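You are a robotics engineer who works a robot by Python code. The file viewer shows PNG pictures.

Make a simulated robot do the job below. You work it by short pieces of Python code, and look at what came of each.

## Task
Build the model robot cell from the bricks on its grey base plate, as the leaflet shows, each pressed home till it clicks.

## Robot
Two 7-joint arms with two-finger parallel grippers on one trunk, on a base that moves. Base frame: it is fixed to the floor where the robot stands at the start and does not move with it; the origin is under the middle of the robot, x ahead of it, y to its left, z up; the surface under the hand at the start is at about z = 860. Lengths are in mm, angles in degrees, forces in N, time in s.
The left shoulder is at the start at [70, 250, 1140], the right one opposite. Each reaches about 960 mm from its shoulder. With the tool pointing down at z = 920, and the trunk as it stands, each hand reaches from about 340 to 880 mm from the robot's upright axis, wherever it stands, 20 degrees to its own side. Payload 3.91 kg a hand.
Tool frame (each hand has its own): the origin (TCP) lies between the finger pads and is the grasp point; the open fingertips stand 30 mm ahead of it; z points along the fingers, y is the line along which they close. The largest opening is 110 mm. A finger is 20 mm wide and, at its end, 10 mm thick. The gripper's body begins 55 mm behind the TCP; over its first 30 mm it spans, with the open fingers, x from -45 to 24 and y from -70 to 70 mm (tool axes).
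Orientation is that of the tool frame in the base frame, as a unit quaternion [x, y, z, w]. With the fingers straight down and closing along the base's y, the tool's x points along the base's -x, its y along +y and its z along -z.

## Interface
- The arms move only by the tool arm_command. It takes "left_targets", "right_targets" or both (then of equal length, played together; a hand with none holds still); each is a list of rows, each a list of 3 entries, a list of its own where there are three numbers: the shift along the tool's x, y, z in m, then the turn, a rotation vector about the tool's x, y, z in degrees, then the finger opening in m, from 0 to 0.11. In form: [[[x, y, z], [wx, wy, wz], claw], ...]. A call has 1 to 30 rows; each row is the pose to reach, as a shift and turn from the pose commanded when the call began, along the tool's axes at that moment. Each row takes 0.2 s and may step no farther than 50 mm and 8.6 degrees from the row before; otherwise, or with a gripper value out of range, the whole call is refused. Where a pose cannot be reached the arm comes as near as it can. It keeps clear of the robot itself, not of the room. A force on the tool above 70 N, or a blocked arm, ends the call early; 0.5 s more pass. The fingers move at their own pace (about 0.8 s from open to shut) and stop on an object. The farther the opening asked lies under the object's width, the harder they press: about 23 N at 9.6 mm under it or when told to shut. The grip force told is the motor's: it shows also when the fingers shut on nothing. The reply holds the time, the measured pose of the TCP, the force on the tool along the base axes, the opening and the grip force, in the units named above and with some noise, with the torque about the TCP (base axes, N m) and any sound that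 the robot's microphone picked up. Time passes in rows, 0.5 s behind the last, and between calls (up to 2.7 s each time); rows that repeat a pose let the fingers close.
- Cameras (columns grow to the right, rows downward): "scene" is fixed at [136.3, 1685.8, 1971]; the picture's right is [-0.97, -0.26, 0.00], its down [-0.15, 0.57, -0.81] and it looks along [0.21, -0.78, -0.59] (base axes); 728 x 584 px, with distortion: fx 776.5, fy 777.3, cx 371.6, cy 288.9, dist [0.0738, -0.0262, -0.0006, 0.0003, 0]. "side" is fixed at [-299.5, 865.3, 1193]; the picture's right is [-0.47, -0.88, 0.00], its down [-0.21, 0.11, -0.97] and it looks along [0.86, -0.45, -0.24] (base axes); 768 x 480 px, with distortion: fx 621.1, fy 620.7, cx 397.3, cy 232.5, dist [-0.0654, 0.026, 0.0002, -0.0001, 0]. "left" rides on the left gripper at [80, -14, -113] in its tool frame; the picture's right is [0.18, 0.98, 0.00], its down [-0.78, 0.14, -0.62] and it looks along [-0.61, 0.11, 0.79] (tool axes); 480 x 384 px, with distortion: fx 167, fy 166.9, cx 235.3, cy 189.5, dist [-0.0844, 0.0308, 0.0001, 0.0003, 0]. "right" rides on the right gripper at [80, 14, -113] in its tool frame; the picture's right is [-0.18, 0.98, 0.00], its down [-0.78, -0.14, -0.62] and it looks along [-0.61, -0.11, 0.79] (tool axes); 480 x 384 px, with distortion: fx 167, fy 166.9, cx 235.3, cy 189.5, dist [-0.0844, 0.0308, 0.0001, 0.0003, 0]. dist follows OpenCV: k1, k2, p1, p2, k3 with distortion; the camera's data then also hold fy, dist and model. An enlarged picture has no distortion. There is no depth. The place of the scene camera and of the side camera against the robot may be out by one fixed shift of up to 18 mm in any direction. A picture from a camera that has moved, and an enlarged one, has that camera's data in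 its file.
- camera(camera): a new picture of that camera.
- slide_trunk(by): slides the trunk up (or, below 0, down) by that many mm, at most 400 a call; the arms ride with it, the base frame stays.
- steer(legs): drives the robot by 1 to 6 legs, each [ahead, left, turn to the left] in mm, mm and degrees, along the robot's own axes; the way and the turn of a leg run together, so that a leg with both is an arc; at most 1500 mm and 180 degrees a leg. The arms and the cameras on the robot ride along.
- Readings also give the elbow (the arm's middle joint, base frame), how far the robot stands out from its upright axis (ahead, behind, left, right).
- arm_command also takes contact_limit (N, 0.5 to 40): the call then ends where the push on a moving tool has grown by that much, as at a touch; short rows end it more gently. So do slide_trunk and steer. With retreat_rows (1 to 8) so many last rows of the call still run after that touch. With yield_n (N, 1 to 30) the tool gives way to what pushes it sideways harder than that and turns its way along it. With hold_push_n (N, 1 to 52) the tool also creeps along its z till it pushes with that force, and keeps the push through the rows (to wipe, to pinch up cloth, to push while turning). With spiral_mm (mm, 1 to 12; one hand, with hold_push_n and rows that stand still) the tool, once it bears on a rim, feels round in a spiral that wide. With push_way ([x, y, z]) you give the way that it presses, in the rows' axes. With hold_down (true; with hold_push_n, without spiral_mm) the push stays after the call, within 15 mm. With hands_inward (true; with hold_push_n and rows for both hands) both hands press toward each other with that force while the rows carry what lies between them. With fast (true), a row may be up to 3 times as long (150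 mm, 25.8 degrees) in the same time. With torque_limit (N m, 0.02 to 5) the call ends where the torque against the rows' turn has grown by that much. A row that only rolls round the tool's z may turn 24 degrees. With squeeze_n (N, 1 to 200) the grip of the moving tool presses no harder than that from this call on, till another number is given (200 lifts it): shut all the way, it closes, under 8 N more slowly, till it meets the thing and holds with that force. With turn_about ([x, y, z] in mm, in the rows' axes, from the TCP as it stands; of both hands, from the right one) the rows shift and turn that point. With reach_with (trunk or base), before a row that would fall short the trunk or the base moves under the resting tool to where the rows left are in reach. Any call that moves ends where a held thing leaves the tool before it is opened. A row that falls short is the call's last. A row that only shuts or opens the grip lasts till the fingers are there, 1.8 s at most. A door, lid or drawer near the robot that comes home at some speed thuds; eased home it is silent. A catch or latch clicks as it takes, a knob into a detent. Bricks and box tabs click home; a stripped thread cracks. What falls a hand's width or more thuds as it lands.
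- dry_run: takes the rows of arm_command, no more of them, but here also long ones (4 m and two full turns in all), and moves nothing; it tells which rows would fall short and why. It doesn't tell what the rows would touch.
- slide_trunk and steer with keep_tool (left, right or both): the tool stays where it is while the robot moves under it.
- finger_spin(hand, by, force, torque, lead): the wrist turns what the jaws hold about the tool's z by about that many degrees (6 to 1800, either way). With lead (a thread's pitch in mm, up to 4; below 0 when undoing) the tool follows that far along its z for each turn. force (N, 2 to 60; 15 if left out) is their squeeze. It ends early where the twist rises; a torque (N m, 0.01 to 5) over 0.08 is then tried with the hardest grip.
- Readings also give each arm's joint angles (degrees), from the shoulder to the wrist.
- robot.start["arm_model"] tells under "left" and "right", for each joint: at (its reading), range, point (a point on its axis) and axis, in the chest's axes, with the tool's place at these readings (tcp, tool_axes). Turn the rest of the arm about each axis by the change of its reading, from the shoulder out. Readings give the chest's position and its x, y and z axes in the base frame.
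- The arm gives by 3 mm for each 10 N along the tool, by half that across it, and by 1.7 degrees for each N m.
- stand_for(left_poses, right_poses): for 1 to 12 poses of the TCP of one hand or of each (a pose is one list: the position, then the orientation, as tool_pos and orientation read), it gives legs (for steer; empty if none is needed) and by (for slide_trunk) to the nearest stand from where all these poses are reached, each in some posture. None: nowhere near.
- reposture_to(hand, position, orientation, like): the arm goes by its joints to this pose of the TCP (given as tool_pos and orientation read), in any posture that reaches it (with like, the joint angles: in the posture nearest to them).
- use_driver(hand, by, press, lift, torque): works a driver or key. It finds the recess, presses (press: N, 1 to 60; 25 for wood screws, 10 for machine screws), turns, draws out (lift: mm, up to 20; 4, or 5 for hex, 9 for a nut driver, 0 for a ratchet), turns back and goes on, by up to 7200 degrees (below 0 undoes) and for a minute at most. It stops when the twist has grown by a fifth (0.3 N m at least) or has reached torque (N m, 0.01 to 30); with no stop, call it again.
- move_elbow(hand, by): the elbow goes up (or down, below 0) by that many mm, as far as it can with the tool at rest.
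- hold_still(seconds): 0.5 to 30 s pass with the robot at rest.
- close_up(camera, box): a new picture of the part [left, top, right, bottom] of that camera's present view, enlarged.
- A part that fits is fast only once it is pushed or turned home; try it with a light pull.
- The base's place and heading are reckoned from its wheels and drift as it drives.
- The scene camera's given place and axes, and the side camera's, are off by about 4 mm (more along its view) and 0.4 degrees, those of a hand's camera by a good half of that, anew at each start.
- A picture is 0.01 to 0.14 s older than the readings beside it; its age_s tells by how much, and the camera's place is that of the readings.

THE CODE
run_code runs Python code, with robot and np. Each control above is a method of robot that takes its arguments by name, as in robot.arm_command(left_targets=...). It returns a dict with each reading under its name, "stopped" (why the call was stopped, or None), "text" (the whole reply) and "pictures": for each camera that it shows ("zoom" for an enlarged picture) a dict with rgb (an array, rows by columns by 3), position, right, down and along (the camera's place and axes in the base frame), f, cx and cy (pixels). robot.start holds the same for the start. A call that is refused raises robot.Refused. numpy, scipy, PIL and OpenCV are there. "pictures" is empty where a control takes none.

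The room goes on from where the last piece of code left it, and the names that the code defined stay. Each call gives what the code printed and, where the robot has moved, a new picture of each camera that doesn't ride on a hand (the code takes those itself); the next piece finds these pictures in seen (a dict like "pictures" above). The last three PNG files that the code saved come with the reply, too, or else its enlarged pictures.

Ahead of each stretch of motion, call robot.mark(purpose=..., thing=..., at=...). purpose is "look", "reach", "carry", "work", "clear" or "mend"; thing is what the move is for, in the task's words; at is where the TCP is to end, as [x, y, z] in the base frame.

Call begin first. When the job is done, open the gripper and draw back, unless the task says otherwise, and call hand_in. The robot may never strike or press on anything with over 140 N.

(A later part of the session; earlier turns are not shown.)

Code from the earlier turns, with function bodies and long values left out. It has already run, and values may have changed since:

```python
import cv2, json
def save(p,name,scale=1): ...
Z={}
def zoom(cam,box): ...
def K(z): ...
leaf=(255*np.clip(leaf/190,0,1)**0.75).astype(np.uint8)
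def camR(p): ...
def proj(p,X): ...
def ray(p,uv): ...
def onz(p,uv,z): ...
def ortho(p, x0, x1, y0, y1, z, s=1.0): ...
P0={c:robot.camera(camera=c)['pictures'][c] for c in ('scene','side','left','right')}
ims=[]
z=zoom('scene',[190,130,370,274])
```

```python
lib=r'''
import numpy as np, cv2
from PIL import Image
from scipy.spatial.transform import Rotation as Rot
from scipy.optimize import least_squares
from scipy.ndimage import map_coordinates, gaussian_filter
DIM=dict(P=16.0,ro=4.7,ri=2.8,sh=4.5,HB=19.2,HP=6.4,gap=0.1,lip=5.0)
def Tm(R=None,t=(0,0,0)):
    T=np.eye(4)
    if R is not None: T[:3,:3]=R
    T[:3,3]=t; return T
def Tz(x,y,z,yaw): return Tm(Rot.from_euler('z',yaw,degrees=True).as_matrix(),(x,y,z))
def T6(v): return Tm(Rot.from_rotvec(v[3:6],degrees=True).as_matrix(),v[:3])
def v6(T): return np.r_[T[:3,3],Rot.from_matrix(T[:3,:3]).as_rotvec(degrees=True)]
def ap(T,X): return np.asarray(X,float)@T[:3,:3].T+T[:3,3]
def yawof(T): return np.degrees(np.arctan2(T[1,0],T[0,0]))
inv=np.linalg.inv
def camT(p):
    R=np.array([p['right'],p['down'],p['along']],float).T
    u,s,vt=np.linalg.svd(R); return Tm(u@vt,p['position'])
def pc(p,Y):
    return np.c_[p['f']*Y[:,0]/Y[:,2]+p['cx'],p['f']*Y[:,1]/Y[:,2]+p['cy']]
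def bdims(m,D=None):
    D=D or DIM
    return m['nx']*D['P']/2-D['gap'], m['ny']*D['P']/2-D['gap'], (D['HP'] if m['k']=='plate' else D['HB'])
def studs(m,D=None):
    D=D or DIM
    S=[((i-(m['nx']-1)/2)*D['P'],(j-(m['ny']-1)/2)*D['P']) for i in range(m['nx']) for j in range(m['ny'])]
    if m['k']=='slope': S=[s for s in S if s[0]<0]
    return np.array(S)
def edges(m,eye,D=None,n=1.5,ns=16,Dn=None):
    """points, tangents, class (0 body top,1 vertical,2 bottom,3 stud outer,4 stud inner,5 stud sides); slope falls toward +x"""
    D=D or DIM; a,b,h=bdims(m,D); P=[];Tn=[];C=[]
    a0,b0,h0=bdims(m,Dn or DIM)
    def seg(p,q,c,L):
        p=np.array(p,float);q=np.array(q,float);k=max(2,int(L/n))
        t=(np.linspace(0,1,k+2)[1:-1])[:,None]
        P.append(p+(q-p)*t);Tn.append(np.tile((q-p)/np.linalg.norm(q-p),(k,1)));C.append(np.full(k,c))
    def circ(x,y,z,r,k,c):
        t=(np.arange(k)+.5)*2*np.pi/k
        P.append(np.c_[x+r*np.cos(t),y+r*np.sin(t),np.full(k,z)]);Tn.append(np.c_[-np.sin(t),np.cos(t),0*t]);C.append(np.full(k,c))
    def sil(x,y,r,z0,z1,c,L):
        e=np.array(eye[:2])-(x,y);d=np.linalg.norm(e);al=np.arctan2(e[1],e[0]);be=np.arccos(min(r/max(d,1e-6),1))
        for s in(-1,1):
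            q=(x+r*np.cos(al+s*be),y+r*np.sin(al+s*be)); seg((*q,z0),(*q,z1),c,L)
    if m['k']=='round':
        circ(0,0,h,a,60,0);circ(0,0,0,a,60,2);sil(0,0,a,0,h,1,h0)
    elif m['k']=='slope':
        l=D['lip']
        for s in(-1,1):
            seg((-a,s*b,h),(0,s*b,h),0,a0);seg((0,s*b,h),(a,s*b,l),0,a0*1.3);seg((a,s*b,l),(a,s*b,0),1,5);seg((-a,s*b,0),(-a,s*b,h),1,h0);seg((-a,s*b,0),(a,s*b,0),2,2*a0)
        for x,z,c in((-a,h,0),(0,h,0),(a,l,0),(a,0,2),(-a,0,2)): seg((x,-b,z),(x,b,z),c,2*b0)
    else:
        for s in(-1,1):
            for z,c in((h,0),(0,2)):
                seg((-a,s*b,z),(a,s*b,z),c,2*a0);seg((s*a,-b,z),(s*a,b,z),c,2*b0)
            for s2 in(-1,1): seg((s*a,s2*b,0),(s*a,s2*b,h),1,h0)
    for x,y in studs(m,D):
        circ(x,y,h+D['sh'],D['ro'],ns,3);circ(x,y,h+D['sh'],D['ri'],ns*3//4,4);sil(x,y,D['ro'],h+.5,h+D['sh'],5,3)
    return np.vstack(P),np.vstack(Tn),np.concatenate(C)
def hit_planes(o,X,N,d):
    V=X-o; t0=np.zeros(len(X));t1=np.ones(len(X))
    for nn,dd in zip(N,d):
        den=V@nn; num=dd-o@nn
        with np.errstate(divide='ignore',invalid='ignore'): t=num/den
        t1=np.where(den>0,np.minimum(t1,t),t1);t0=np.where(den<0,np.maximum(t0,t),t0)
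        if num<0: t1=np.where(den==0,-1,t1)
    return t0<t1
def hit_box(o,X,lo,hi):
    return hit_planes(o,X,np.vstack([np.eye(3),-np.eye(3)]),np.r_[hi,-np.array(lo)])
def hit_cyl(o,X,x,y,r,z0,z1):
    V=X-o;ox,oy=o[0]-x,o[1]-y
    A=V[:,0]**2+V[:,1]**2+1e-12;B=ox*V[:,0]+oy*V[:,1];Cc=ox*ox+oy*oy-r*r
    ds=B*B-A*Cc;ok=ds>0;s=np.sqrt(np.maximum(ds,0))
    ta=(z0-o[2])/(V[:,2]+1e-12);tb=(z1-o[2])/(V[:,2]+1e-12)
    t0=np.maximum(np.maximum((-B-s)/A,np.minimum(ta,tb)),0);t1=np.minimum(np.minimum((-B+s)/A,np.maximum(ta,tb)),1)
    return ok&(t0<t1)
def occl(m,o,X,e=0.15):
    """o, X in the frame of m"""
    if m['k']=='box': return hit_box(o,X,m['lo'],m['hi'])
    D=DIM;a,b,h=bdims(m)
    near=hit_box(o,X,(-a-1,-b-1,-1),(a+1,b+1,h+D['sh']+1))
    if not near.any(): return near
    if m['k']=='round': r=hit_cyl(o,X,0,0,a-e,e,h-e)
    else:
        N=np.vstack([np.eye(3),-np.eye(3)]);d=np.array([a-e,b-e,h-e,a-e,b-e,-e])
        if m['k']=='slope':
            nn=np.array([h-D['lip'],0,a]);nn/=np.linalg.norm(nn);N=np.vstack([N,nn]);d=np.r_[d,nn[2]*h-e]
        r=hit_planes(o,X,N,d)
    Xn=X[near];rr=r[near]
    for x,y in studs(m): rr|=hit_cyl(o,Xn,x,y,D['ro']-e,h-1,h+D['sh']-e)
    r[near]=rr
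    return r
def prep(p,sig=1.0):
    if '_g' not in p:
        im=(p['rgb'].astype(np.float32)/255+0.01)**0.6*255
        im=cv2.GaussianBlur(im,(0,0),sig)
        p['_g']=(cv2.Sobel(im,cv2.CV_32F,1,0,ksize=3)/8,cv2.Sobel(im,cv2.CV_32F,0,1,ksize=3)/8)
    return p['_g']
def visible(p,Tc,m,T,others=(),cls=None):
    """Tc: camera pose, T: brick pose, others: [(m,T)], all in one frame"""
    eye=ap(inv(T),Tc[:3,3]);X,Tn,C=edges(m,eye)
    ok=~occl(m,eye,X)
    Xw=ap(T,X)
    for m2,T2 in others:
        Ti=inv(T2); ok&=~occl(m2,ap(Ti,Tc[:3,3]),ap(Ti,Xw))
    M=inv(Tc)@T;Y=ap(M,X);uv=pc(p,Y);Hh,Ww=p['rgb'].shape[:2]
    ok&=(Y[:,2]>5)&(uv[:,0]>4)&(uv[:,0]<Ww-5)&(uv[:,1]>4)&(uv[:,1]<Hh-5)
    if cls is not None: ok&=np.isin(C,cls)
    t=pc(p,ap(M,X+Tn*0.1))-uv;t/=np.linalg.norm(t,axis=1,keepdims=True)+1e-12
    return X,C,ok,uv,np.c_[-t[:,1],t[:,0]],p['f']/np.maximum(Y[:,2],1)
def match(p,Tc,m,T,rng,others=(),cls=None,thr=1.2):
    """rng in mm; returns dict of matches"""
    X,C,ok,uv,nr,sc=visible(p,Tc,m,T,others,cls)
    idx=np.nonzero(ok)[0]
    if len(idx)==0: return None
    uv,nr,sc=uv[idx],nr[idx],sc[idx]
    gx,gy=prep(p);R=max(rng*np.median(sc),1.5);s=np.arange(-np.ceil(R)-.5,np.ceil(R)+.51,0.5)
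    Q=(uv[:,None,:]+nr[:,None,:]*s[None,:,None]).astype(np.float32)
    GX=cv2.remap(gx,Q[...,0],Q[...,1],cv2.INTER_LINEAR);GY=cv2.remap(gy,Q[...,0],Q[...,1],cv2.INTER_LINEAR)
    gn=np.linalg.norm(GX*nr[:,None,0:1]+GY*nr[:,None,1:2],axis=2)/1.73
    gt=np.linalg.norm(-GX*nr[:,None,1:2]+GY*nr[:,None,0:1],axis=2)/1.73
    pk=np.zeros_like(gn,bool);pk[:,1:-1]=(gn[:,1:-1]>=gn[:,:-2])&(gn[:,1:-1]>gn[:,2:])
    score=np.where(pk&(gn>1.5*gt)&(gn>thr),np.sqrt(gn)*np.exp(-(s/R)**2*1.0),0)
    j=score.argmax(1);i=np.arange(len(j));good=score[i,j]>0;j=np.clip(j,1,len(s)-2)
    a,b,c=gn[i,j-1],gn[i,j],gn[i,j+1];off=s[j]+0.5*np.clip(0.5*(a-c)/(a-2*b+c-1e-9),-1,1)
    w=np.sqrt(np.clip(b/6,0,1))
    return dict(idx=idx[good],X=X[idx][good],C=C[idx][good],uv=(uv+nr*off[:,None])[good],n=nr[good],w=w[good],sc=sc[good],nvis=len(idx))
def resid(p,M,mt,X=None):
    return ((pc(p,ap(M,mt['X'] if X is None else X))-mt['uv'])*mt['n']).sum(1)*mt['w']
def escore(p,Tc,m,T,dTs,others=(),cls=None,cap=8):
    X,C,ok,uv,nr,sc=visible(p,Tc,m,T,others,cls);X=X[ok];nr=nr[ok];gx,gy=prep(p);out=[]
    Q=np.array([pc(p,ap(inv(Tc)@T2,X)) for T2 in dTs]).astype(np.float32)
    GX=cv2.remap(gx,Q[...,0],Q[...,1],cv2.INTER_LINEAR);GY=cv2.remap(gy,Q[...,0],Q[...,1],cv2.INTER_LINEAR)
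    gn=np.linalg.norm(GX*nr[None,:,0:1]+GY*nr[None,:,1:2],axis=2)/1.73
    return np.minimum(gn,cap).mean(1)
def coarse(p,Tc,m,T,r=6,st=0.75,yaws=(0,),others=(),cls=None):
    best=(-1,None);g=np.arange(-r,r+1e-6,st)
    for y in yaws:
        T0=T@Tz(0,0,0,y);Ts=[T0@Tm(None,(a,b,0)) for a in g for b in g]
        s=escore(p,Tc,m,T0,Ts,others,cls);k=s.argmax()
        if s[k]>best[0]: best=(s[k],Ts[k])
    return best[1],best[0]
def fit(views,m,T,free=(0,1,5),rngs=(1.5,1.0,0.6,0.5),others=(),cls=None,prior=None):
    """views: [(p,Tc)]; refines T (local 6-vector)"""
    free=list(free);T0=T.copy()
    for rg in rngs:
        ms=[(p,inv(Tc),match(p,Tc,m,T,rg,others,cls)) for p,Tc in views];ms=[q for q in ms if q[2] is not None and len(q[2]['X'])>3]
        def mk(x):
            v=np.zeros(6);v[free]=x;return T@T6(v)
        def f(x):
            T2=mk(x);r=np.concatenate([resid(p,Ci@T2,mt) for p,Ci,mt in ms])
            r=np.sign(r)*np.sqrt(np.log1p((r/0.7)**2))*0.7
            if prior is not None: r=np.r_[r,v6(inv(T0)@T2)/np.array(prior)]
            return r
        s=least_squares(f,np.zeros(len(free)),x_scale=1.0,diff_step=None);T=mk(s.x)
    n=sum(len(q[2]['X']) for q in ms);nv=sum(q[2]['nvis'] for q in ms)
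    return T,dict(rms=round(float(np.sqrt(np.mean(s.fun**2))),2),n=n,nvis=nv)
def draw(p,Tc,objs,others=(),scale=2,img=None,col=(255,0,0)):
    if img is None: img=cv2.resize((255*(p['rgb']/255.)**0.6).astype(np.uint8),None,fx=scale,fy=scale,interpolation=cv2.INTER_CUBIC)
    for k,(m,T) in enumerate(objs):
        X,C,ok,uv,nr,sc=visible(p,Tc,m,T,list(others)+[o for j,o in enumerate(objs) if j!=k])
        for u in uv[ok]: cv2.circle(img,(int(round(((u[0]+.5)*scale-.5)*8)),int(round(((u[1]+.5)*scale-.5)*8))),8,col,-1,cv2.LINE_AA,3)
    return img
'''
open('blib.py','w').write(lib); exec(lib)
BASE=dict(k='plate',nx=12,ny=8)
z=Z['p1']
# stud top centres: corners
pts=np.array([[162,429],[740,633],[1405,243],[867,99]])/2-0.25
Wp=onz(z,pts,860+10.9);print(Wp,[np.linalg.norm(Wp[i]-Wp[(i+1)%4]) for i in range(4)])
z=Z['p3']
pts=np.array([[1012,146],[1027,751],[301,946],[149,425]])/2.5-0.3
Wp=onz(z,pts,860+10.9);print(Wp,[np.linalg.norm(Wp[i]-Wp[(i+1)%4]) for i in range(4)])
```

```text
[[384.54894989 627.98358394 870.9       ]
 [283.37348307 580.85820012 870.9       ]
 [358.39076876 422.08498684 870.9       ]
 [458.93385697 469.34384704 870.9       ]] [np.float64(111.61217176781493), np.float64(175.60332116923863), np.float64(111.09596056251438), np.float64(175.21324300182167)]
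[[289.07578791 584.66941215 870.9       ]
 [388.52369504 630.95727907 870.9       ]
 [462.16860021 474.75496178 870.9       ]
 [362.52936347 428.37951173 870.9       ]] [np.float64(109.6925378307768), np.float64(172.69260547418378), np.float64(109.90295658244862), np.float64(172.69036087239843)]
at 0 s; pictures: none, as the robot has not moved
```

```python
def zoom_at(cam,X,rad,p=None,minw=None):
    """enlarged picture round world point X, radius rad mm"""
    p=p or P0[cam]
    X=np.array(X,float); d=np.array([[a,b,c] for a in(-1,1) for b in(-1,1) for c in (-.5,.5)])*rad
    uv=proj(p,X+d); lo=uv.min(0);hi=uv.max(0);c=(lo+hi)/2
    Hh,Ww=p['rgb'].shape[:2]; w=max(hi[0]-lo[0],(hi[1]-lo[1])*Ww/Hh,minw or Ww/6); w=min(w,Ww-1); h=w*Hh/Ww
    x0=np.clip(c[0]-w/2,0,Ww-w);y0=np.clip(c[1]-h/2,0,Hh-h)
    return zoom(cam,[x0,y0,x0+w,y0+h])
Tp0=Tz(375.6,529.7,856,-64.8)
VP={'side':Z['p1'],'left':zoom('left',[200,45,318,140]),'scene':zoom('scene',[343,335,465,433])}
TP={}
cs=np.array([[-88,56,10.9],[-88,-56,10.9],[88,-56,10.9],[88,56,10.9]])
def pnp(z,X,uv):
    ok,rv,tv=cv2.solvePnP(np.float64(X),np.float64(uv),K(z),None,flags=cv2.SOLVEPNP_IPPE)
    return camT(z)@Tm(cv2.Rodrigues(rv)[0],tv.ravel())
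TP['side']=pnp(Z['p1'],cs,np.array([[162,429],[740,633],[1405,243],[867,99]])/2-0.25)
TP['left']=pnp(Z['p3'],cs,np.array([[1027,751],[1012,146],[149,425],[301,946]])/2.5-0.3)
TP['scene']=pnp(Z['s2'],cs,np.array([[273,987],[721,931],[561,465],[149,511]])/2-0.25)
for c in TP:
    TP[c],info=fit([(VP[c],camT(VP[c]))],BASE,TP[c],free=range(6),rngs=(1,0.7,0.5),cls=(3,4))
    print(c,TP[c][:3,3].round(2),Rot.from_matrix(TP[c][:3,:3]).as_euler('xyz',degrees=True).round(2),info)
# dims
names=['ro','ri','sh','HP','gap']
for it in range(3):
    ms={c:match(VP[c],camT(VP[c]),BASE,TP[c],0.7) for c in TP}
    def f(x):
        D=dict(DIM);D.update(zip(names,x[:5]));r=[]
        for k,c in enumerate(TP):
            T=TP[c]@T6(x[5+6*k:11+6*k]);Tc=camT(VP[c])
            X=edges(BASE,ap(inv(TP[c]),Tc[:3,3]),D)[0][ms[c]['idx']]
            r.append(resid(VP[c],inv(Tc)@T,ms[c],X))
        return np.concatenate(r)
    s=least_squares(f,np.r_[[DIM[n] for n in names],np.zeros(18)],loss='cauchy',f_scale=0.5)
    for k,c in enumerate(TP): TP[c]=TP[c]@T6(s.x[5+6*k:11+6*k])
    print(dict(zip(names,s.x[:5].round(2))),np.sqrt(np.mean(s.fun**2)))
    DIM.update(zip(names,s.x[:5]))
for c in TP: print(c,TP[c][:3,3].round(2),Rot.from_matrix(TP[c][:3,:3]).as_euler('xyz',degrees=True).round(2))
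save(draw(VP['side'],camT(VP['side']),[(BASE,TP['side'])]),'z1.png')
```

```text
side [375.38 523.05 857.93] [  0.    -0.11 -64.95] {'rms': 0.35, 'n': 2670, 'nvis': 2688}
left [376.65 531.02 854.35] [ 2.000e-02 -9.000e-02 -6.489e+01] {'rms': 0.24, 'n': 2619, 'nvis': 2688}
scene [382.26 524.29 861.49] [  0.18  -0.35 -64.9 ] {'rms': 0.28, 'n': 2687, 'nvis': 2688}
{'ro': np.float64(4.61), 'ri': np.float64(2.79), 'sh': np.float64(4.33), 'HP': np.float64(6.27), 'gap': np.float64(0.27)} 0.5221242398259183
{'ro': np.float64(4.61), 'ri': np.float64(2.79), 'sh': np.float64(4.33), 'HP': np.float64(6.27), 'gap': np.float64(0.27)} 0.4823054905641908
{'ro': np.float64(4.61), 'ri': np.float64(2.79), 'sh': np.float64(4.33), 'HP': np.float64(6.27), 'gap': np.float64(0.27)} 0.49105730274196785
side [375.27 523.11 858.29] [  0.    -0.1  -64.94]
left [376.66 531.   854.6 ] [-1.000e-02 -2.700e-01 -6.491e+01]
scene [382.07 525.17 862.62] [  0.17  -0.32 -64.91]
at 0 s; pictures: z1.png
```

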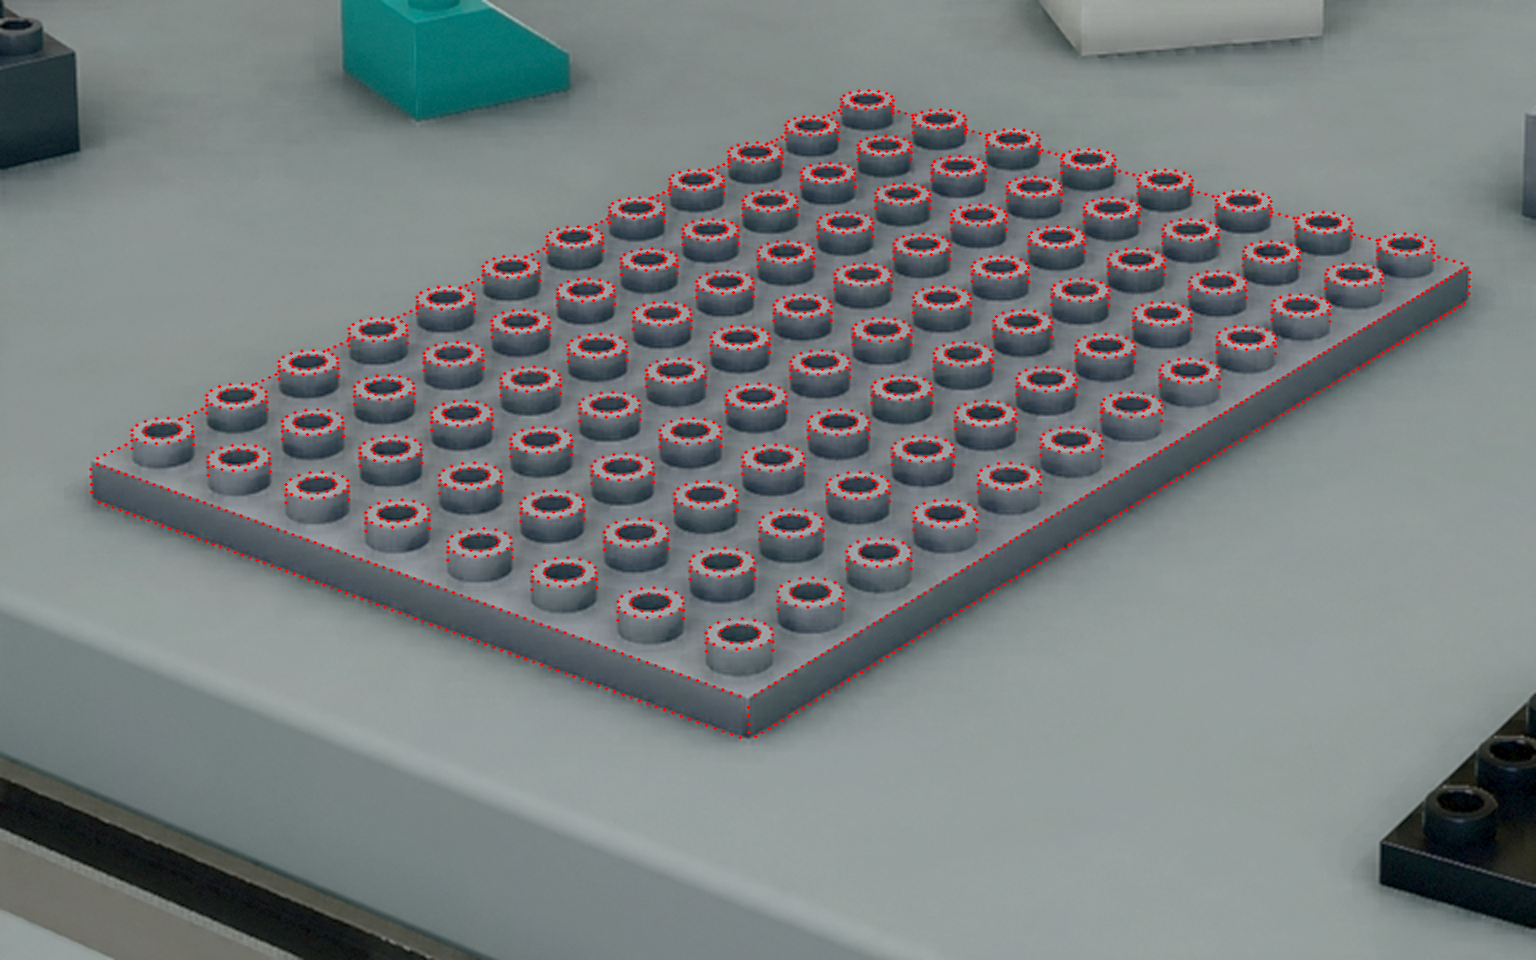

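```python
DIM.update(ro=4.65,ri=2.8,sh=4.45,HP=6.4,gap=0.2)
def M_(k,nx,ny): return dict(k=k,nx=nx,ny=ny)
ZT=854.5
Tplate=Tz(376.65,531.0,ZT,-64.9)
CORR={c:Tplate@inv(Tz(*TP[c][:3,3],yawof(TP[c]))) for c in ('side','scene')}; CORR['left']=np.eye(4); CORR['right']=np.eye(4)
def corrp(z,c):
    T=CORR[c]@camT(z); q=dict(z); q.update(position=T[:3,3],right=T[:3,0],down=T[:3,1],along=T[:3,2]); return q
init={ # studs: two at one end, two at the other
'yel24':('s1',M_('brick',4,2),[(121,408),(112,453),(313,411),(302,456)]),
'red':('s1',M_('brick',2,2),[(518,332),(560,363),(569,302),(608,333)]),
'darkA':('s1',M_('brick',4,2),[(832,471),(896,477),(793,607),(858,614)]),
'greyA':('s1',M_('brick',2,2),[(339,746),(403,758),(315,795),(380,807)]),
'whiteA':('s2',M_('brick',3,2),[(113,215),(164,233),(55,279),(105,297)]),
'greyB':('s2',M_('brick',2,2),[(518,266),(574,259),(533,302),(590,295)]),
'whiteB':('s2',M_('brick',3,2),[(724,129),(780,129),(734,200),(790,200)]),
'darkB':('s2',M_('brick',4,2),[(852,370),(818,401),(1001,446),(967,478)]),
'bp24':('s2',M_('plate',4,2),[(1039,696),(1097,687),(1112,825),(1171,814)]),
'tealsq':('s3',M_('brick',2,2),[(118,184),(167,175),(132,208),(181,200)]),
'roundA':('s3',M_('round',2,2),[(362,186),(405,197),(339,209),(382,220)]),
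'white28':('s3',M_('brick',8,2),[(199,362),(206,392),(552,326),(561,354)]),
'tealp':('s3',M_('plate',3,2),[(494,500),(486,530),(599,510),(589,540)]),
'yel26':('s3',M_('brick',6,2),[(946,335),(904,352),(1099,456),(1057,473)]),
'roundB':('s3',M_('round',2,2),[(1345,585),(1391,606),(1316,611),(1361,631)]),
'bp26':('s3',M_('plate',6,2),[(385,677),(349,704),(598,781),(561,808)]),
}
MOD={};POSE={}
for n,(zk,m,pts) in init.items():
    Wp=onz(corrp(Z[zk],'scene'),np.array(pts)/2-.25,ZT+bdims(m)[2]+DIM['sh'])
    d=Wp[2:].mean(0)-Wp[:2].mean(0);MOD[n]=m;POSE[n]=Tz(*Wp.mean(0)[:2],ZT,np.degrees(np.arctan2(d[1],d[0])))
def two(zk,pts):
    Wp=onz(corrp(Z[zk],'scene'),np.array(pts)/2-.25,ZT+19.2+DIM['sh']);d=Wp[1]-Wp[0];return Wp.mean(0),np.degrees(np.arctan2(d[1],d[0]))
c_,a_=two('s1',[(974,286),(1033,293)]);MOD['slopeA']=M_('slope',2,2);POSE['slopeA']=Tz(*c_[:2],ZT,a_+90)@Tm(None,(8,0,0))
c_,a_=two('s3',[(759,696),(754,730)]);MOD['slopeB']=M_('slope',2,2);POSE['slopeB']=Tz(*c_[:2],ZT,a_+90)@Tm(None,(8,0,0))
c_,a_=two('s3',[(266,510),(311,493)]);MOD['b12A']=M_('brick',1,2);POSE['b12A']=Tz(*c_[:2],ZT,a_+90)
MOD['b12B']=M_('brick',1,2);POSE['b12B']=Tz(532,88,ZT,-35+90)
VW={}
for n in MOD:
    X=POSE[n][:3,3]+[0,0,10];rad=MOD[n]['nx']*8+12
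    VW[n]={}
    for c in ('scene','side','left','right'):
        uv=proj(P0[c],X);Hh,Ww=P0[c]['rgb'].shape[:2]
        if 0<uv[0]<Ww and 0<uv[1]<Hh: VW[n][c]=zoom_at(c,X,rad)
for n,c in [('b12B','scene'),('b12A','right'),('tealp','right'),('bp26','left'),('darkA','right'),('bp24','left'),('yel24','right'),('red','right'),('yel24','left'),('darkA','left')]: VW[n].pop(c,None)
POSE['b12B'],s_=coarse(VW['b12B']['left'],camT(VW['b12B']['left']),MOD['b12B'],POSE['b12B'],r=8,yaws=range(-30,31,5))
def crop(p,Tc,m,T,sz=230,others=()):
    im=draw(p,Tc,[(m,T)],others,scale=2);uv=(pc(p,ap(inv(Tc)@T,edges(m,np.array([0,0,500.]))[0]))+.5)*2
    c=(uv.min(0)+uv.max(0))/2;w=(uv.max(0)-uv.min(0)).max()*1.3
    M=np.array([[w/sz,0,c[0]-w/2],[0,w/sz,c[1]-w/2]]);return cv2.warpAffine(cv2.GaussianBlur(im,(0,0),max(w/sz*.3,.1)),M,(sz,sz),flags=cv2.INTER_LINEAR|cv2.WARP_INVERSE_MAP)
def oth(n): return [(MOD[k],POSE[k]) for k in MOD if k!=n]
LOC={}
for n in MOD:
    LOC[n]={}
    for c,p in VW[n].items():
        Tc=CORR[c]@camT(p)
        T,s_=coarse(p,Tc,MOD[n],POSE[n],r=6,st=0.6,others=oth(n))
        T,info=fit([(p,Tc)],MOD[n],T,others=oth(n));LOC[n][c]=T
    print(n,{c:(T[0,3].round(1),T[1,3].round(1),round(yawof(T),1)) for c,T in LOC[n].items()}.__repr__().replace('np.float64',''))
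ns=list(MOD)
def sheet(ns,L):
    rows=[]
    for c in ('scene','side','left','right'):
        rows.append(np.hstack([crop(VW[n][c],CORR[c]@camT(VW[n][c]),MOD[n],L(n,c),190) if c in VW[n] else np.zeros((190,190,3),np.uint8) for n in ns]))
    return np.vstack(rows)
save(np.vstack([sheet(ns[:10],lambda n,c:LOC[n][c]),sheet(ns[10:],lambda n,c:LOC[n][c])]),'z1.png')
```

```text
yel24 {'scene': ((710.0), (635.1), (-166.3)), 'side': ((709.0), (636.4), (-166.4))}
red {'scene': ((637.6), (577.4), (-121.0)), 'side': ((637.1), (578.6), (-120.4)), 'left': ((637.4), (578.7), (-120.4))}
darkA {'scene': ((543.6), (631.9), (97.4)), 'side': ((543.0), (632.3), (97.4))}
greyA {'scene': ((628.7), (736.5), (92.3)), 'side': ((627.7), (737.0), (92.3)), 'left': ((623.9), (733.0), (90.5))}
whiteA {'scene': ((499.6), (388.2), (75.2)), 'side': ((499.6), (389.3), (75.4)), 'left': ((499.5), (389.6), (75.3)), 'right': ((497.4), (392.9), (75.7))}
greyB {'scene': ((379.0), (366.9), (117.8)), 'side': ((379.3), (367.2), (118.3)), 'left': ((379.1), (367.5), (117.9)), 'right': ((375.3), (370.2), (118.2))}
whiteB {'scene': ((334.8), (301.0), (105.6)), 'side': ((335.1), (301.3), (106.0)), 'left': ((335.0), (301.6), (105.6)), 'right': ((330.5), (303.1), (106.1))}
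darkB {'scene': ((274.7), (401.4), (154.6)), 'side': ((274.6), (401.4), (154.8)), 'left': ((275.0), (401.3), (155.1))}
bp24 {'scene': ((207.0), (501.6), (120.5)), 'side': ((206.8), (501.1), (120.7))}
tealsq {'scene': ((744.5), (48.8), (123.8)), 'side': ((745.3), (51.7), (124.6)), 'left': ((744.0), (52.8), (124.3)), 'right': ((747.1), (51.8), (124.3))}
roundA {'scene': ((672.3), (37.0), (79.3)), 'side': ((672.7), (39.8), (79.2)), 'left': ((672.0), (40.5), (79.3)), 'right': ((673.7), (39.1), (79.5))}
white28 {'scene': ((642.3), (124.4), (-154.0)), 'side': ((643.3), (126.6), (-153.6)), 'left': ((642.1), (127.5), (-153.7)), 'right': ((642.4), (127.3), (-153.5))}
tealp {'scene': ((574.2), (178.8), (-174.0)), 'side': ((575.0), (180.4), (-173.8)), 'left': ((574.0), (181.3), (-173.9))}
yel26 {'scene': ((448.8), (98.6), (138.5)), 'side': ((449.5), (99.7), (138.7)), 'left': ((448.8), (100.4), (138.7)), 'right': ((446.2), (99.7), (138.7))}
roundB {'scene': ((324.4), (178.4), (67.0)), 'side': ((324.7), (178.6), (67.0)), 'left': ((324.6), (179.1), (67.0)), 'right': ((320.2), (178.8), (67.1))}
bp26 {'scene': ((562.8), (293.0), (156.1)), 'side': ((563.5), (294.3), (156.4)), 'right': ((561.7), (297.2), (156.6))}
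slopeA {'scene': ((534.6), (524.0), (-86.2)), 'side': ((534.2), (524.8), (-86.7)), 'left': ((534.3), (525.1), (-85.7)), 'right': ((532.5), (530.5), (-86.2))}
slopeB {'scene': ((474.5), (273.3), (-170.9)), 'side': ((475.1), (274.0), (-170.7)), 'left': ((474.5), (274.7), (-170.4)), 'right': ((472.3), (276.7), (-171.6))}
b12A {'scene': ((646.8), (206.7), (-41.5)), 'side': ((647.4), (208.8), (-41.4)), 'left': ((646.7), (209.5), (-40.9))}
b12B {'side': ((532.4), (91.0), (46.3)), 'left': ((530.8), (92.5), (45.7)), 'right': ((530.2), (91.4), (45.8))}
at 0 s; pictures: z1.png
```

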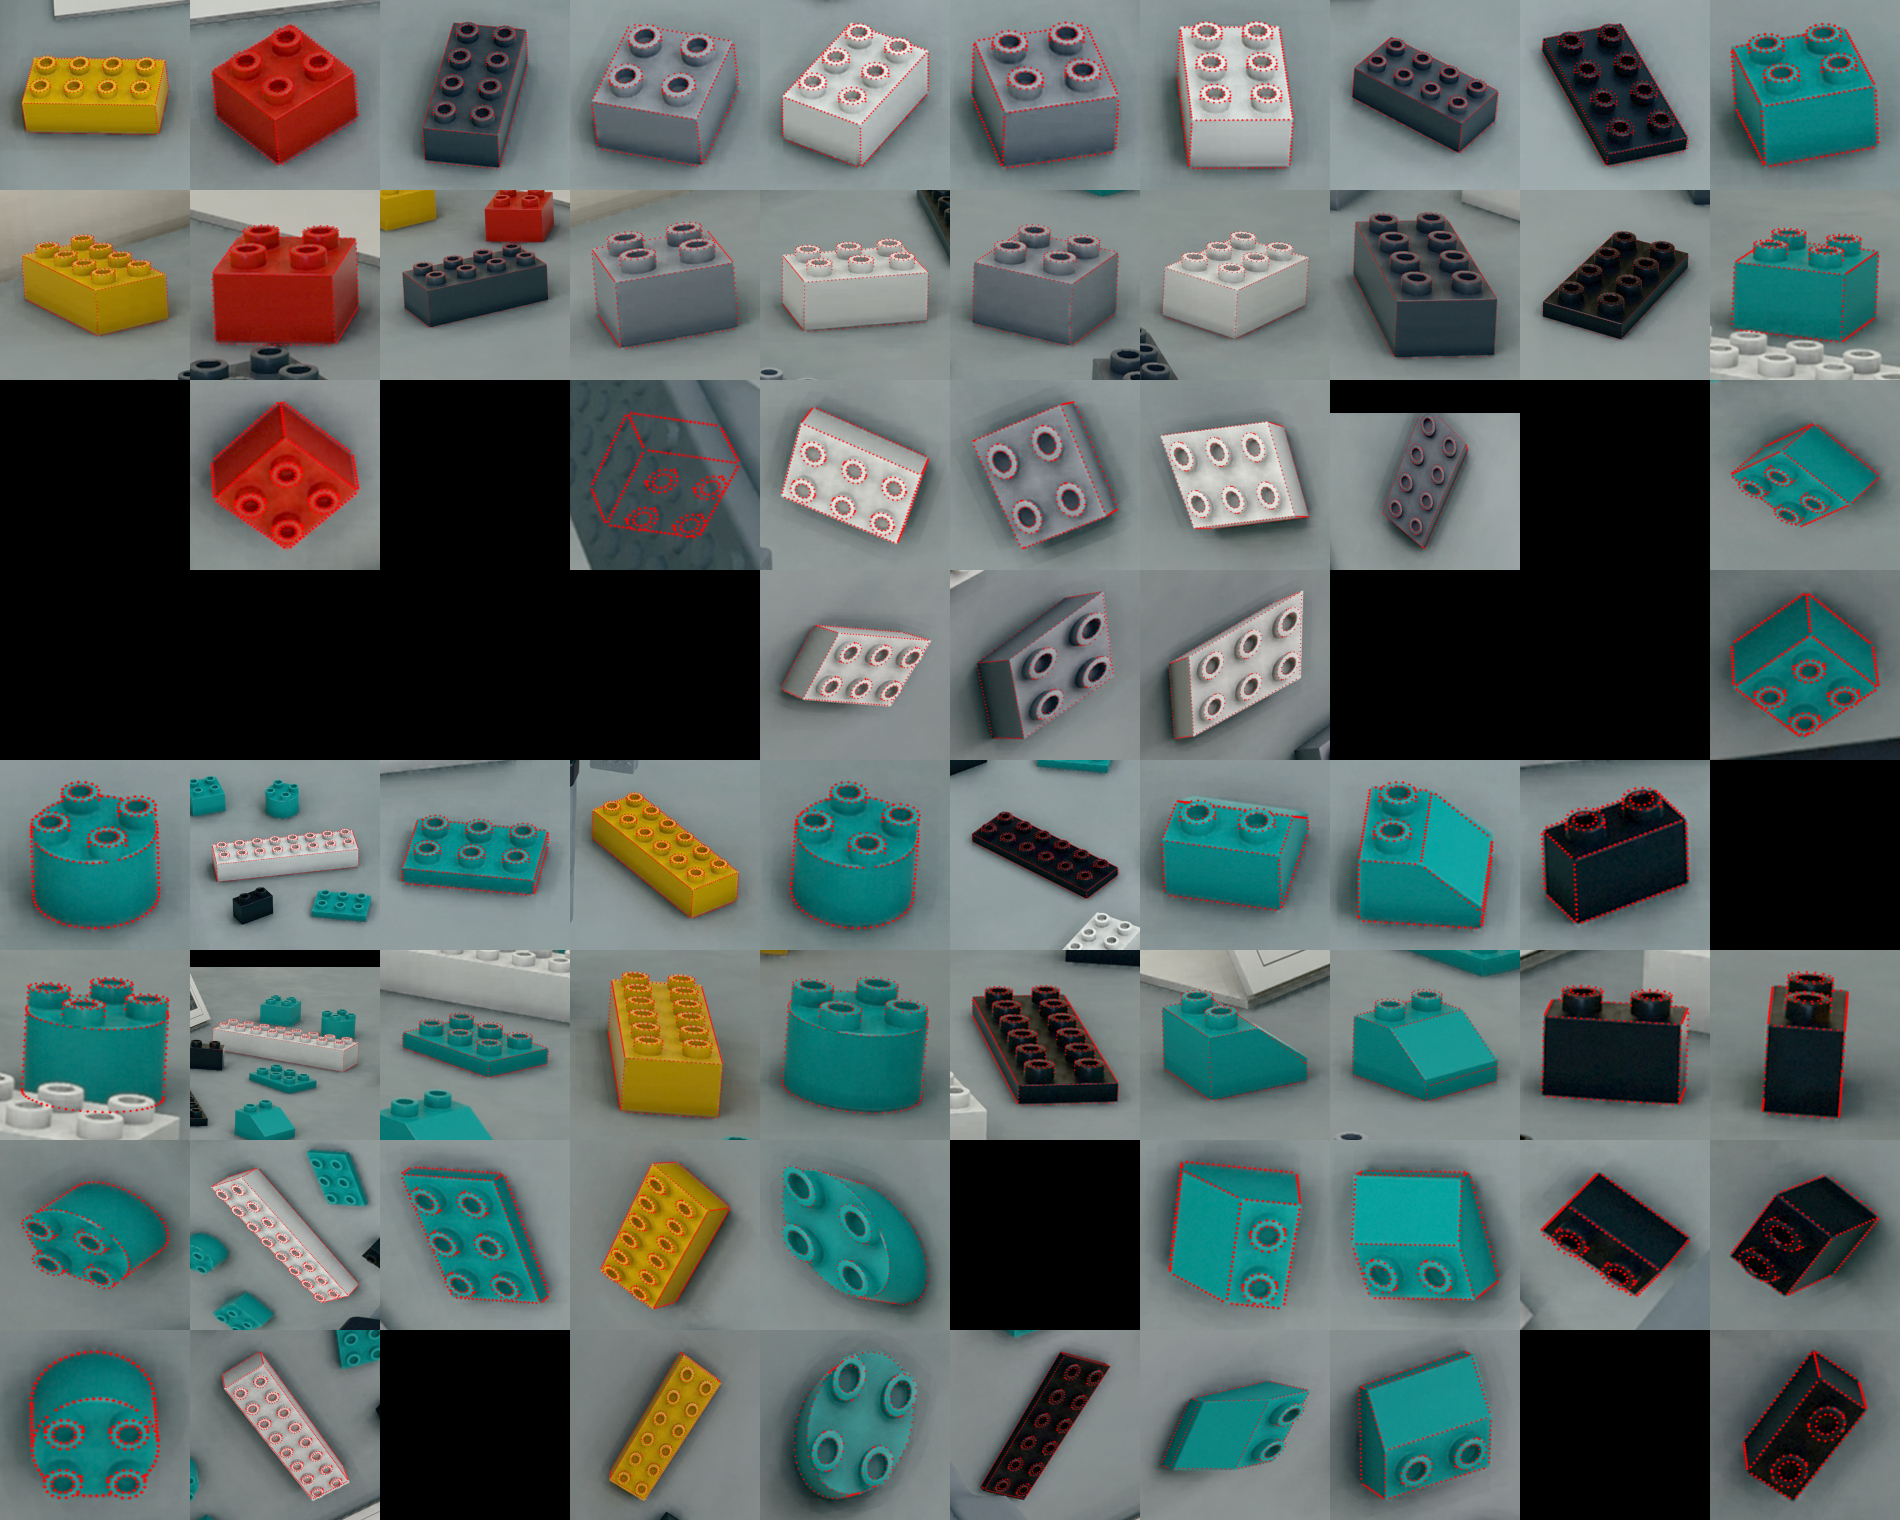

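```python
VW['greyA'].pop('left',None);LOC['greyA'].pop('left',None)
DIM['lip']=6.4
MOD['base']=BASE;POSE['base']=Tplate;VW['base']=dict(VP);LOC['base']={c:inv(camT(VP[c]))for c in VP}
LOC['base']={c:CORR[c]@TP[c] for c in VP}
MT={}
for n in VW:
    for c,p in VW[n].items():
        Tc=CORR[c]@camT(p)
        T,info=fit([(p,Tc)],MOD[n],LOC[n][c],others=oth(n),rngs=(0.8,0.6))
        mt=match(p,Tc,MOD[n],T,0.6,oth(n))
        k=np.linspace(0,len(mt['X'])-1,min(len(mt['X']),600 if n=='base' else 150)).astype(int)
        MT[n,c]={a:(b[k] if a!='nvis' else b) for a,b in mt.items()}
cams=['scene','side','left','right'];ns=list(MOD)
C0={c:camT(P0[c]) for c in cams}
def unpack(x):
    Cs={c:C0[c]@T6(x[6*i:6*i+6]) for i,c in enumerate(cams)}
    Ps={n:Tz(x[25+3*i],x[26+3*i],x[24],x[27+3*i]) for i,n in enumerate(ns)}
    return Cs,Ps
def f(x):
    Cs,Ps=unpack(x);Ci={c:inv(Cs[c]) for c in cams}
    r=[resid(VW[n][c],Ci[c]@Ps[n],mt) for (n,c),mt in MT.items()]
    r=np.concatenate(r);r=np.sign(r)*np.sqrt(np.log1p((r/0.7)**2))*0.7
    pr=np.concatenate([x[6*i:6*i+6]/(np.array([10,10,10,.4,.4,.4]) if c in('scene','side') else np.array([2,2,2,.25,.25,.25])) for i,c in enumerate(cams)])
    return np.r_[r,pr]
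x0=np.r_[np.concatenate([v6(inv(C0[c])@CORR[c]@C0[c]) for c in cams]),ZT,np.concatenate([[POSE[n][0,3],POSE[n][1,3],yawof(POSE[n])] for n in ns])]
s=least_squares(f,x0,loss='linear',max_nfev=60)
Cs,Ps=unpack(s.x);print('rms',np.sqrt(np.mean(s.fun**2)),'ZT',s.x[24])
for i,c in enumerate(cams): print(c,s.x[6*i:6*i+6].round(2))
for n in ns: print(n,Ps[n][:2,3].round(1),round(yawof(Ps[n]),1),{c:round(float(np.sqrt(np.mean(resid(VW[n][c],inv(Cs[c])@Ps[n],MT[n,c])**2))),2) for c in VW[n]})
BA0=(Cs,Ps,s.x.copy())
```

```text
rms 0.4655224852570942 ZT 856.7853318443183
scene [ 1.04  2.6  -6.01 -0.23  0.14 -0.19]
side [-6.45  0.81 -6.32 -0.09 -0.02  0.04]
left [ 0.    0.99 -3.99  0.11  0.03  0.08]
right [ 0.14 -0.71  4.08  0.13  0.02  0.18]
yel24 [707.9 636.8] -166.2 {'scene': 0.53, 'side': 0.78}
red [635.6 578.8] -120.6 {'scene': 0.59, 'side': 0.81, 'left': 0.52}
darkA [541.7 632.7] 97.3 {'scene': 0.51, 'side': 0.91}
greyA [626.9 737.6] 92.3 {'scene': 0.5, 'side': 0.6}
whiteA [497.4 389.2] 75.3 {'scene': 0.6, 'side': 0.85, 'left': 0.5, 'right': 0.42}
greyB [376.7 367.1] 118.0 {'scene': 0.47, 'side': 0.75, 'left': 0.34, 'right': 0.47}
whiteB [332.4 301.1] 105.7 {'scene': 0.58, 'side': 0.97, 'left': 0.48, 'right': 0.56}
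darkB [272.3 401.1] 154.9 {'scene': 0.53, 'side': 0.73, 'left': 0.66}
bp24 [204.4 501. ] 120.6 {'scene': 0.75, 'side': 0.91}
tealsq [741.5  52.2] 124.3 {'scene': 0.62, 'side': 0.79, 'left': 0.73, 'right': 0.68}
roundA [669.4  39.9] 79.3 {'scene': 0.71, 'side': 0.92, 'left': 0.73, 'right': 0.71}
white28 [639.7 126.9] -153.7 {'scene': 0.6, 'side': 0.9, 'left': 0.55, 'right': 1.03}
tealp [571.7 180.7] -173.8 {'scene': 0.55, 'side': 0.79, 'left': 0.52}
yel26 [446.3  99.7] 138.7 {'scene': 0.52, 'side': 0.57, 'left': 0.51, 'right': 0.96}
roundB [321.8 178.3] 67.0 {'scene': 0.8, 'side': 0.95, 'left': 0.7, 'right': 0.68}
bp26 [560.6 294.5] 156.4 {'scene': 0.56, 'side': 0.78, 'right': 0.62}
slopeA [532.4 525. ] -86.3 {'scene': 0.87, 'side': 0.87, 'left': 0.51, 'right': 0.85}
slopeB [472.1 274.3] -171.3 {'scene': 0.6, 'side': 1.09, 'left': 0.53, 'right': 0.57}
b12A [644.2 209.1] -41.4 {'scene': 0.89, 'side': 0.77, 'left': 0.78}
b12B [528.6  91.6] 46.1 {'side': 0.65, 'left': 0.55, 'right': 0.6}
base [374.3 531.4] -64.9 {'side': 0.53, 'left': 0.41, 'scene': 0.55}
at 0 s; pictures: none, as the robot has not moved
```

```python
def Tq(pos,q): return Tm(Rot.from_quat(q).as_matrix(),pos)
def toolT(r,h='left'): return Tq(r[h+'_tool_pos'],r[h+'_orientation'])
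rs=[robot.camera(camera='left') for i in range(6)]
for r in rs: print(r['left_tool_pos'],r['left_orientation'],r['pictures']['left']['position'],r['pictures']['left']['along'],r['t'])
print(rs[0]['text'])
print(inv(toolT(rs[0]))@camT(rs[0]['pictures']['left']))
Z['f1']=zoom('side',[335,35,487,130]);save(Z['f1'],'z1.png',2)
Z['f2']=zoom('scene',[335,185,457,283]);save(Z['f2'],'z2.png',1.6)
Z['f3']=zoom('left',[100,120,360,328]);save(Z['f3'],'z3.png',2.5)
```

```text
Traceback (most recent call last):
  File "code13", line 5, in <module>
    for r in rs: print(r['left_tool_pos'],r['left_orientation'],r['pictures']['left']['position'],r['pictures']['left']['along'],r['t'])
                       ~^^^^^^^^^^^^^^^^^
KeyError: 'left_tool_pos'
at 0 s; pictures: none, as the robot has not moved
```

```python
for r in rs: print(r.keys(),r['pictures']['left']['position'],r['pictures']['left']['along'])
print(rs[0]['text'])
print(inv(toolT(robot.start))@camT(rs[0]['pictures']['left']))
print(robot.start['left_tool_pos'],robot.start['left_orientation'])
Z['f1']=zoom('side',[335,35,487,130]);save(Z['f1'],'z1.png',2)
Z['f2']=zoom('scene',[335,185,457,283]);save(Z['f2'],'z2.png',1.6)
Z['f3']=zoom('left',[100,120,360,328]);save(Z['f3'],'z3.png',2.5)
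```

```text
dict_keys(['stopped', 'text', 'taken', 'pictures']) [ 322.8  472.1 1281.2] [ 0.6041  0.1099 -0.7893]
dict_keys(['stopped', 'text', 'taken', 'pictures']) [ 322.8  472.1 1281.2] [ 0.6041  0.1099 -0.7893]
dict_keys(['stopped', 'text', 'taken', 'pictures']) [ 322.8  472.1 1281.2] [ 0.6041  0.1099 -0.7893]
dict_keys(['stopped', 'text', 'taken', 'pictures']) [ 322.8  472.1 1281.2] [ 0.6041  0.1099 -0.7893]
dict_keys(['stopped', 'text', 'taken', 'pictures']) [ 322.8  472.1 1281.2] [ 0.6041  0.1099 -0.7893]
dict_keys(['stopped', 'text', 'taken', 'pictures']) [ 322.8  472.1 1281.2] [ 0.6041  0.1099 -0.7893]
taken
[[ 1.80277273e-01 -7.73801780e-01 -6.07232171e-01  8.21525446e+01]
 [ 9.83614317e-01  1.42905821e-01  1.09912701e-01 -1.38000000e+01]
 [ 1.72636842e-03 -6.17097019e-01  7.86885181e-01 -1.12972295e+02]
 [ 0.00000000e+00  0.00000000e+00  0.00000000e+00  1.00000000e+00]]
[404.5, 485.9, 1167.9] [0.0, 1.0, 0.0, -0.002]
at 0 s; pictures: z1.png, z2.png, z3.png
```

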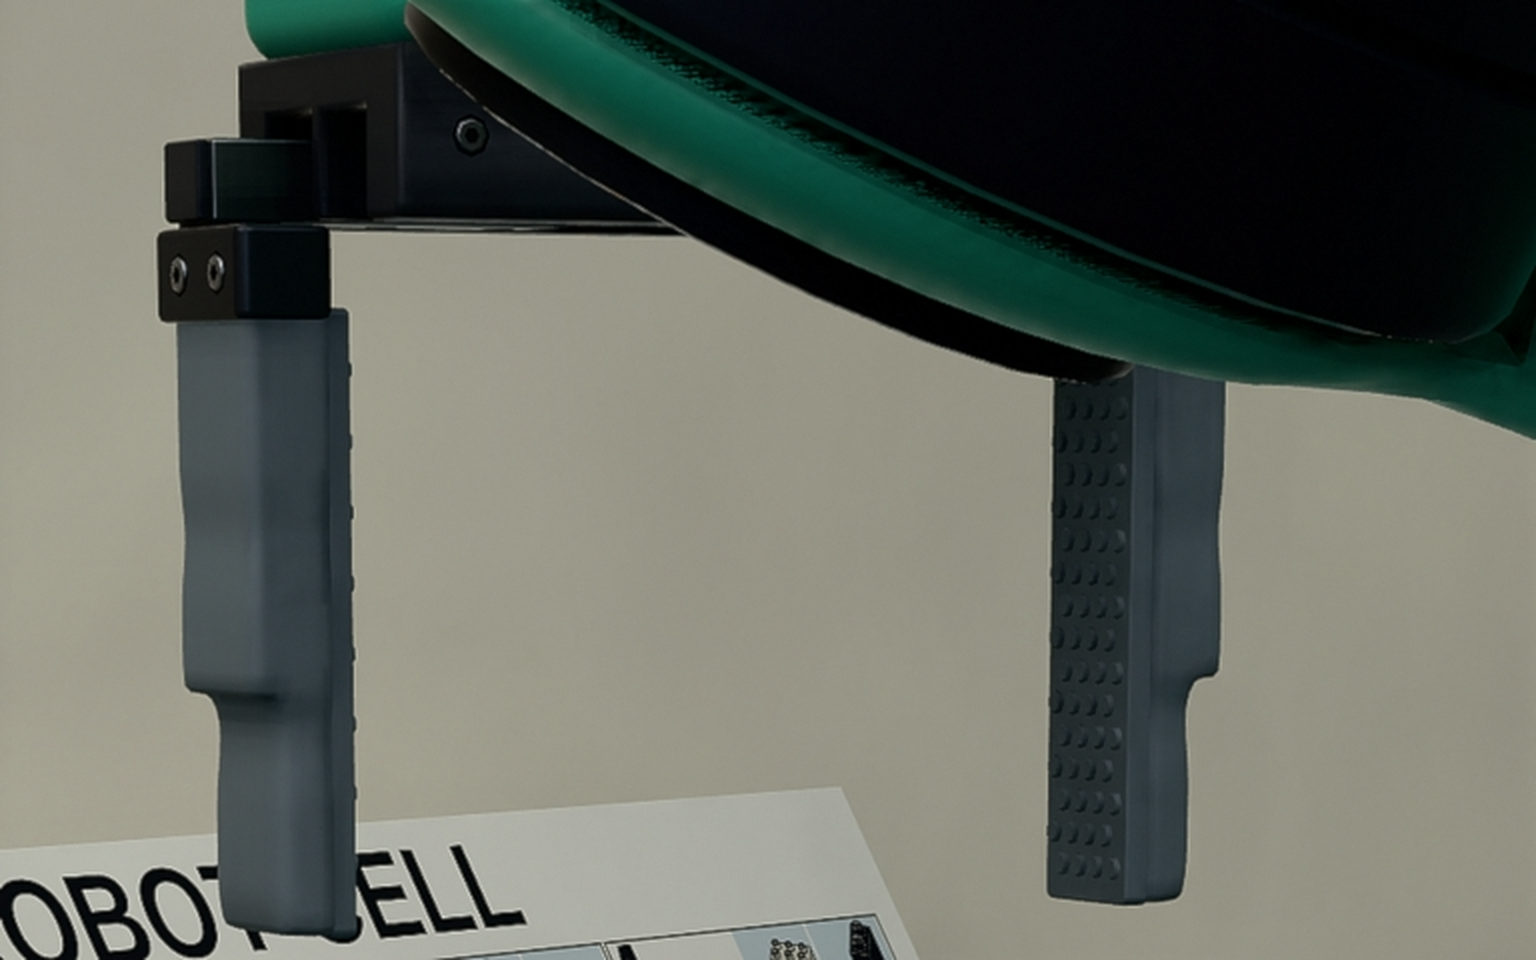

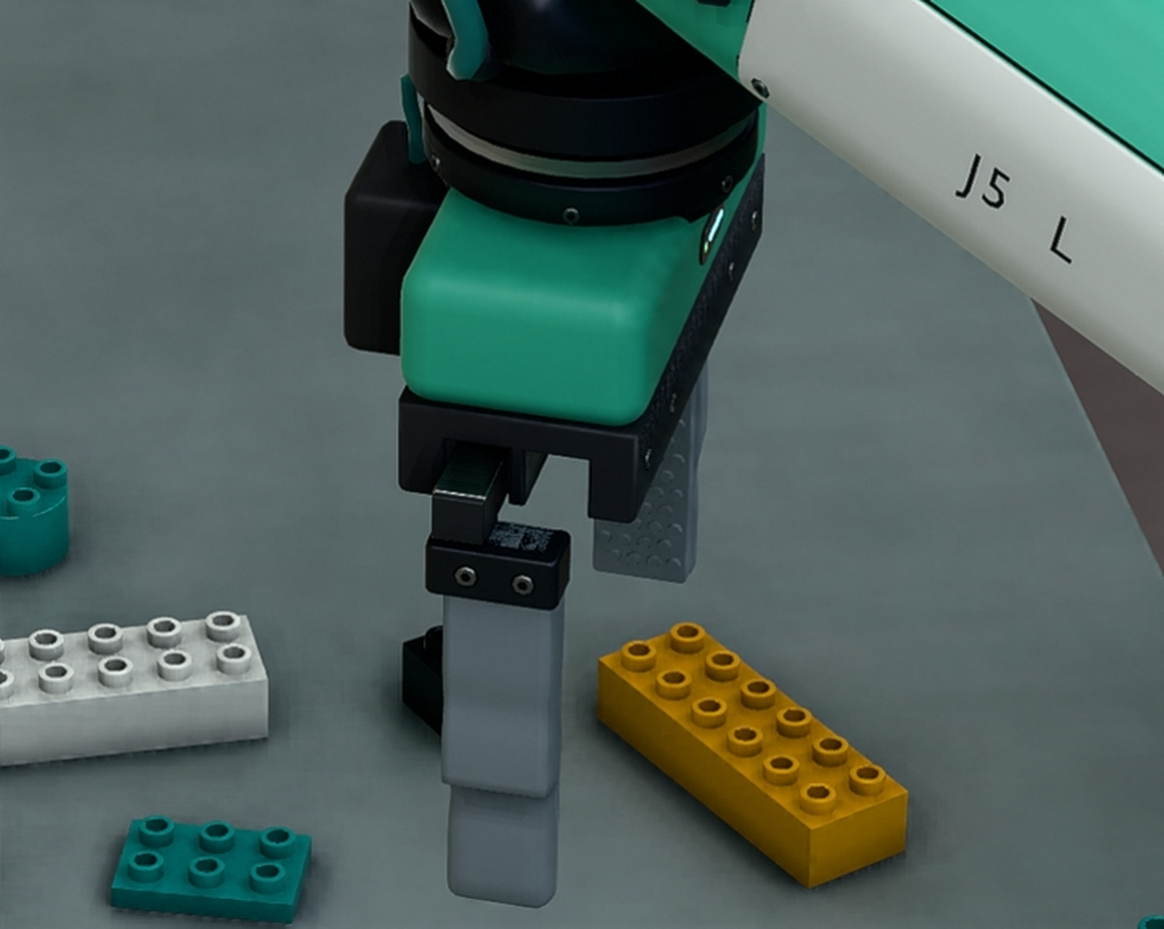

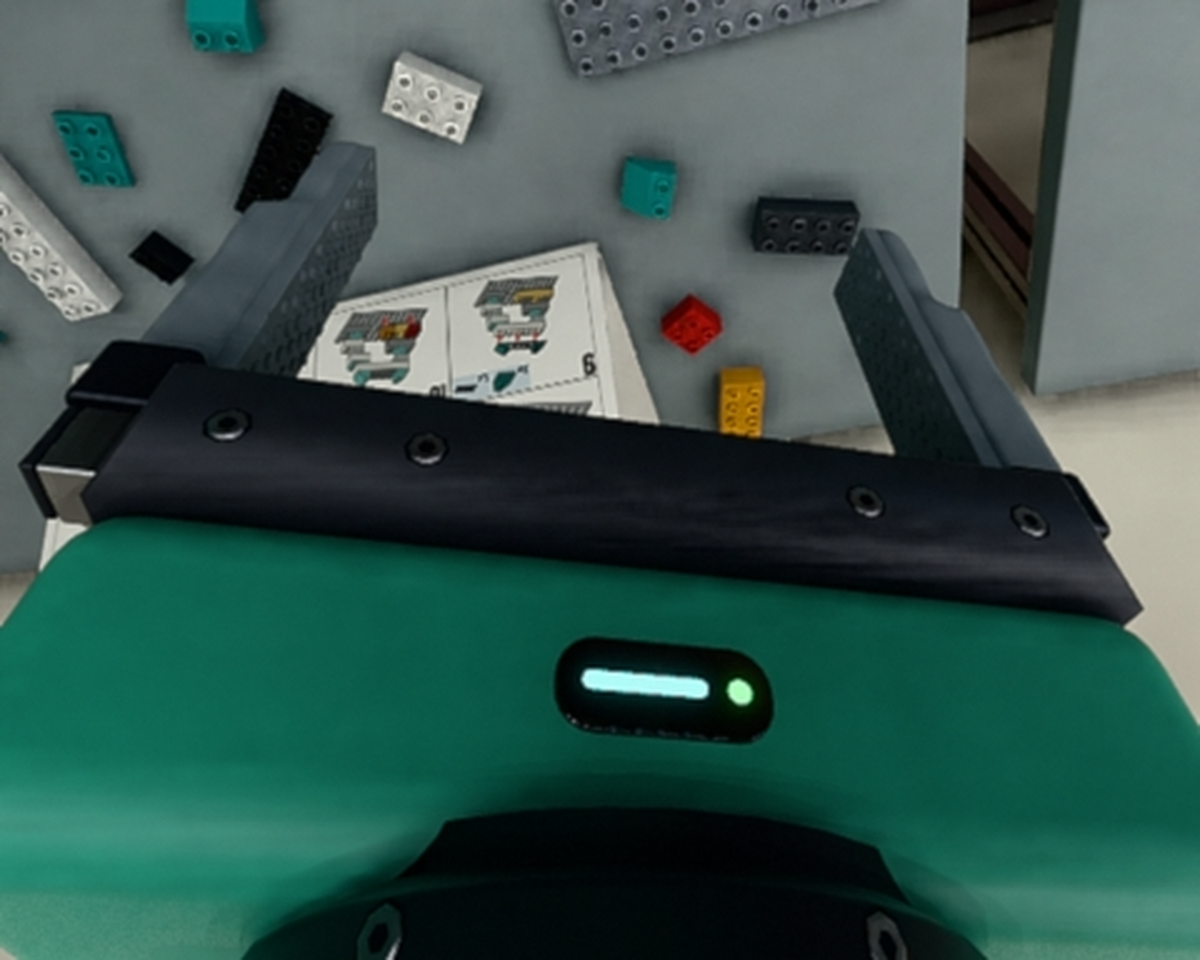

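```python
def fingerlines(w):
    L=[]
    for s in(-1,1):
        y=s*w/2
        L+=[((10,y,-30),(10,y,30)),((-10,y,-30),(-10,y,30)),((-10,y,30),(10,y,30)),((10,y,30),(10,y+s*10,30))]
    return np.array(L,float)
def drawlines(p,Tc,T,L,scale=2,img=None,col=(255,0,0)):
    if img is None: img=cv2.resize((255*(p['rgb']/255.)**0.6).astype(np.uint8),None,fx=scale,fy=scale,interpolation=cv2.INTER_CUBIC)
    for a,b in L:
        X=a+(b-a)*np.linspace(0,1,int(np.linalg.norm(b-a))+1)[:,None]
        for u in pc(p,ap(inv(Tc)@T,X)): cv2.circle(img,(int(round(((u[0]+.5)*scale-.5)*8)),int(round(((u[1]+.5)*scale-.5)*8))),8,col,-1,cv2.LINE_AA,3)
    return img
T0L=toolT(robot.start)
Z['fl']=zoom('left',[120,140,205,208]);Z['fr']=zoom('left',[265,155,350,223])
save(np.hstack([drawlines(Z[k],Cs['left'],T0L,fingerlines(109.9)) for k in('fl','fr')]),'z1.png')
save(drawlines(Z['f1'],Cs['side'],T0L,fingerlines(109.9)),'z2.png')
save(drawlines(Z['f2'],Cs['scene'],T0L,fingerlines(109.9)),'z3.png')
print(inv(T0L)@Cs['left'])
```

```text
[[ 1.79497349e-01 -7.75209078e-01 -6.05666234e-01  8.38074111e+01]
 [ 9.83758356e-01  1.41724294e-01  1.10153174e-01 -1.40938162e+01]
 [ 4.45879073e-04 -6.15601421e-01  7.88057543e-01 -1.16718939e+02]
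 [ 0.00000000e+00  0.00000000e+00  0.00000000e+00  1.00000000e+00]]
at 0 s; pictures: z1.png, z2.png, z3.png
```

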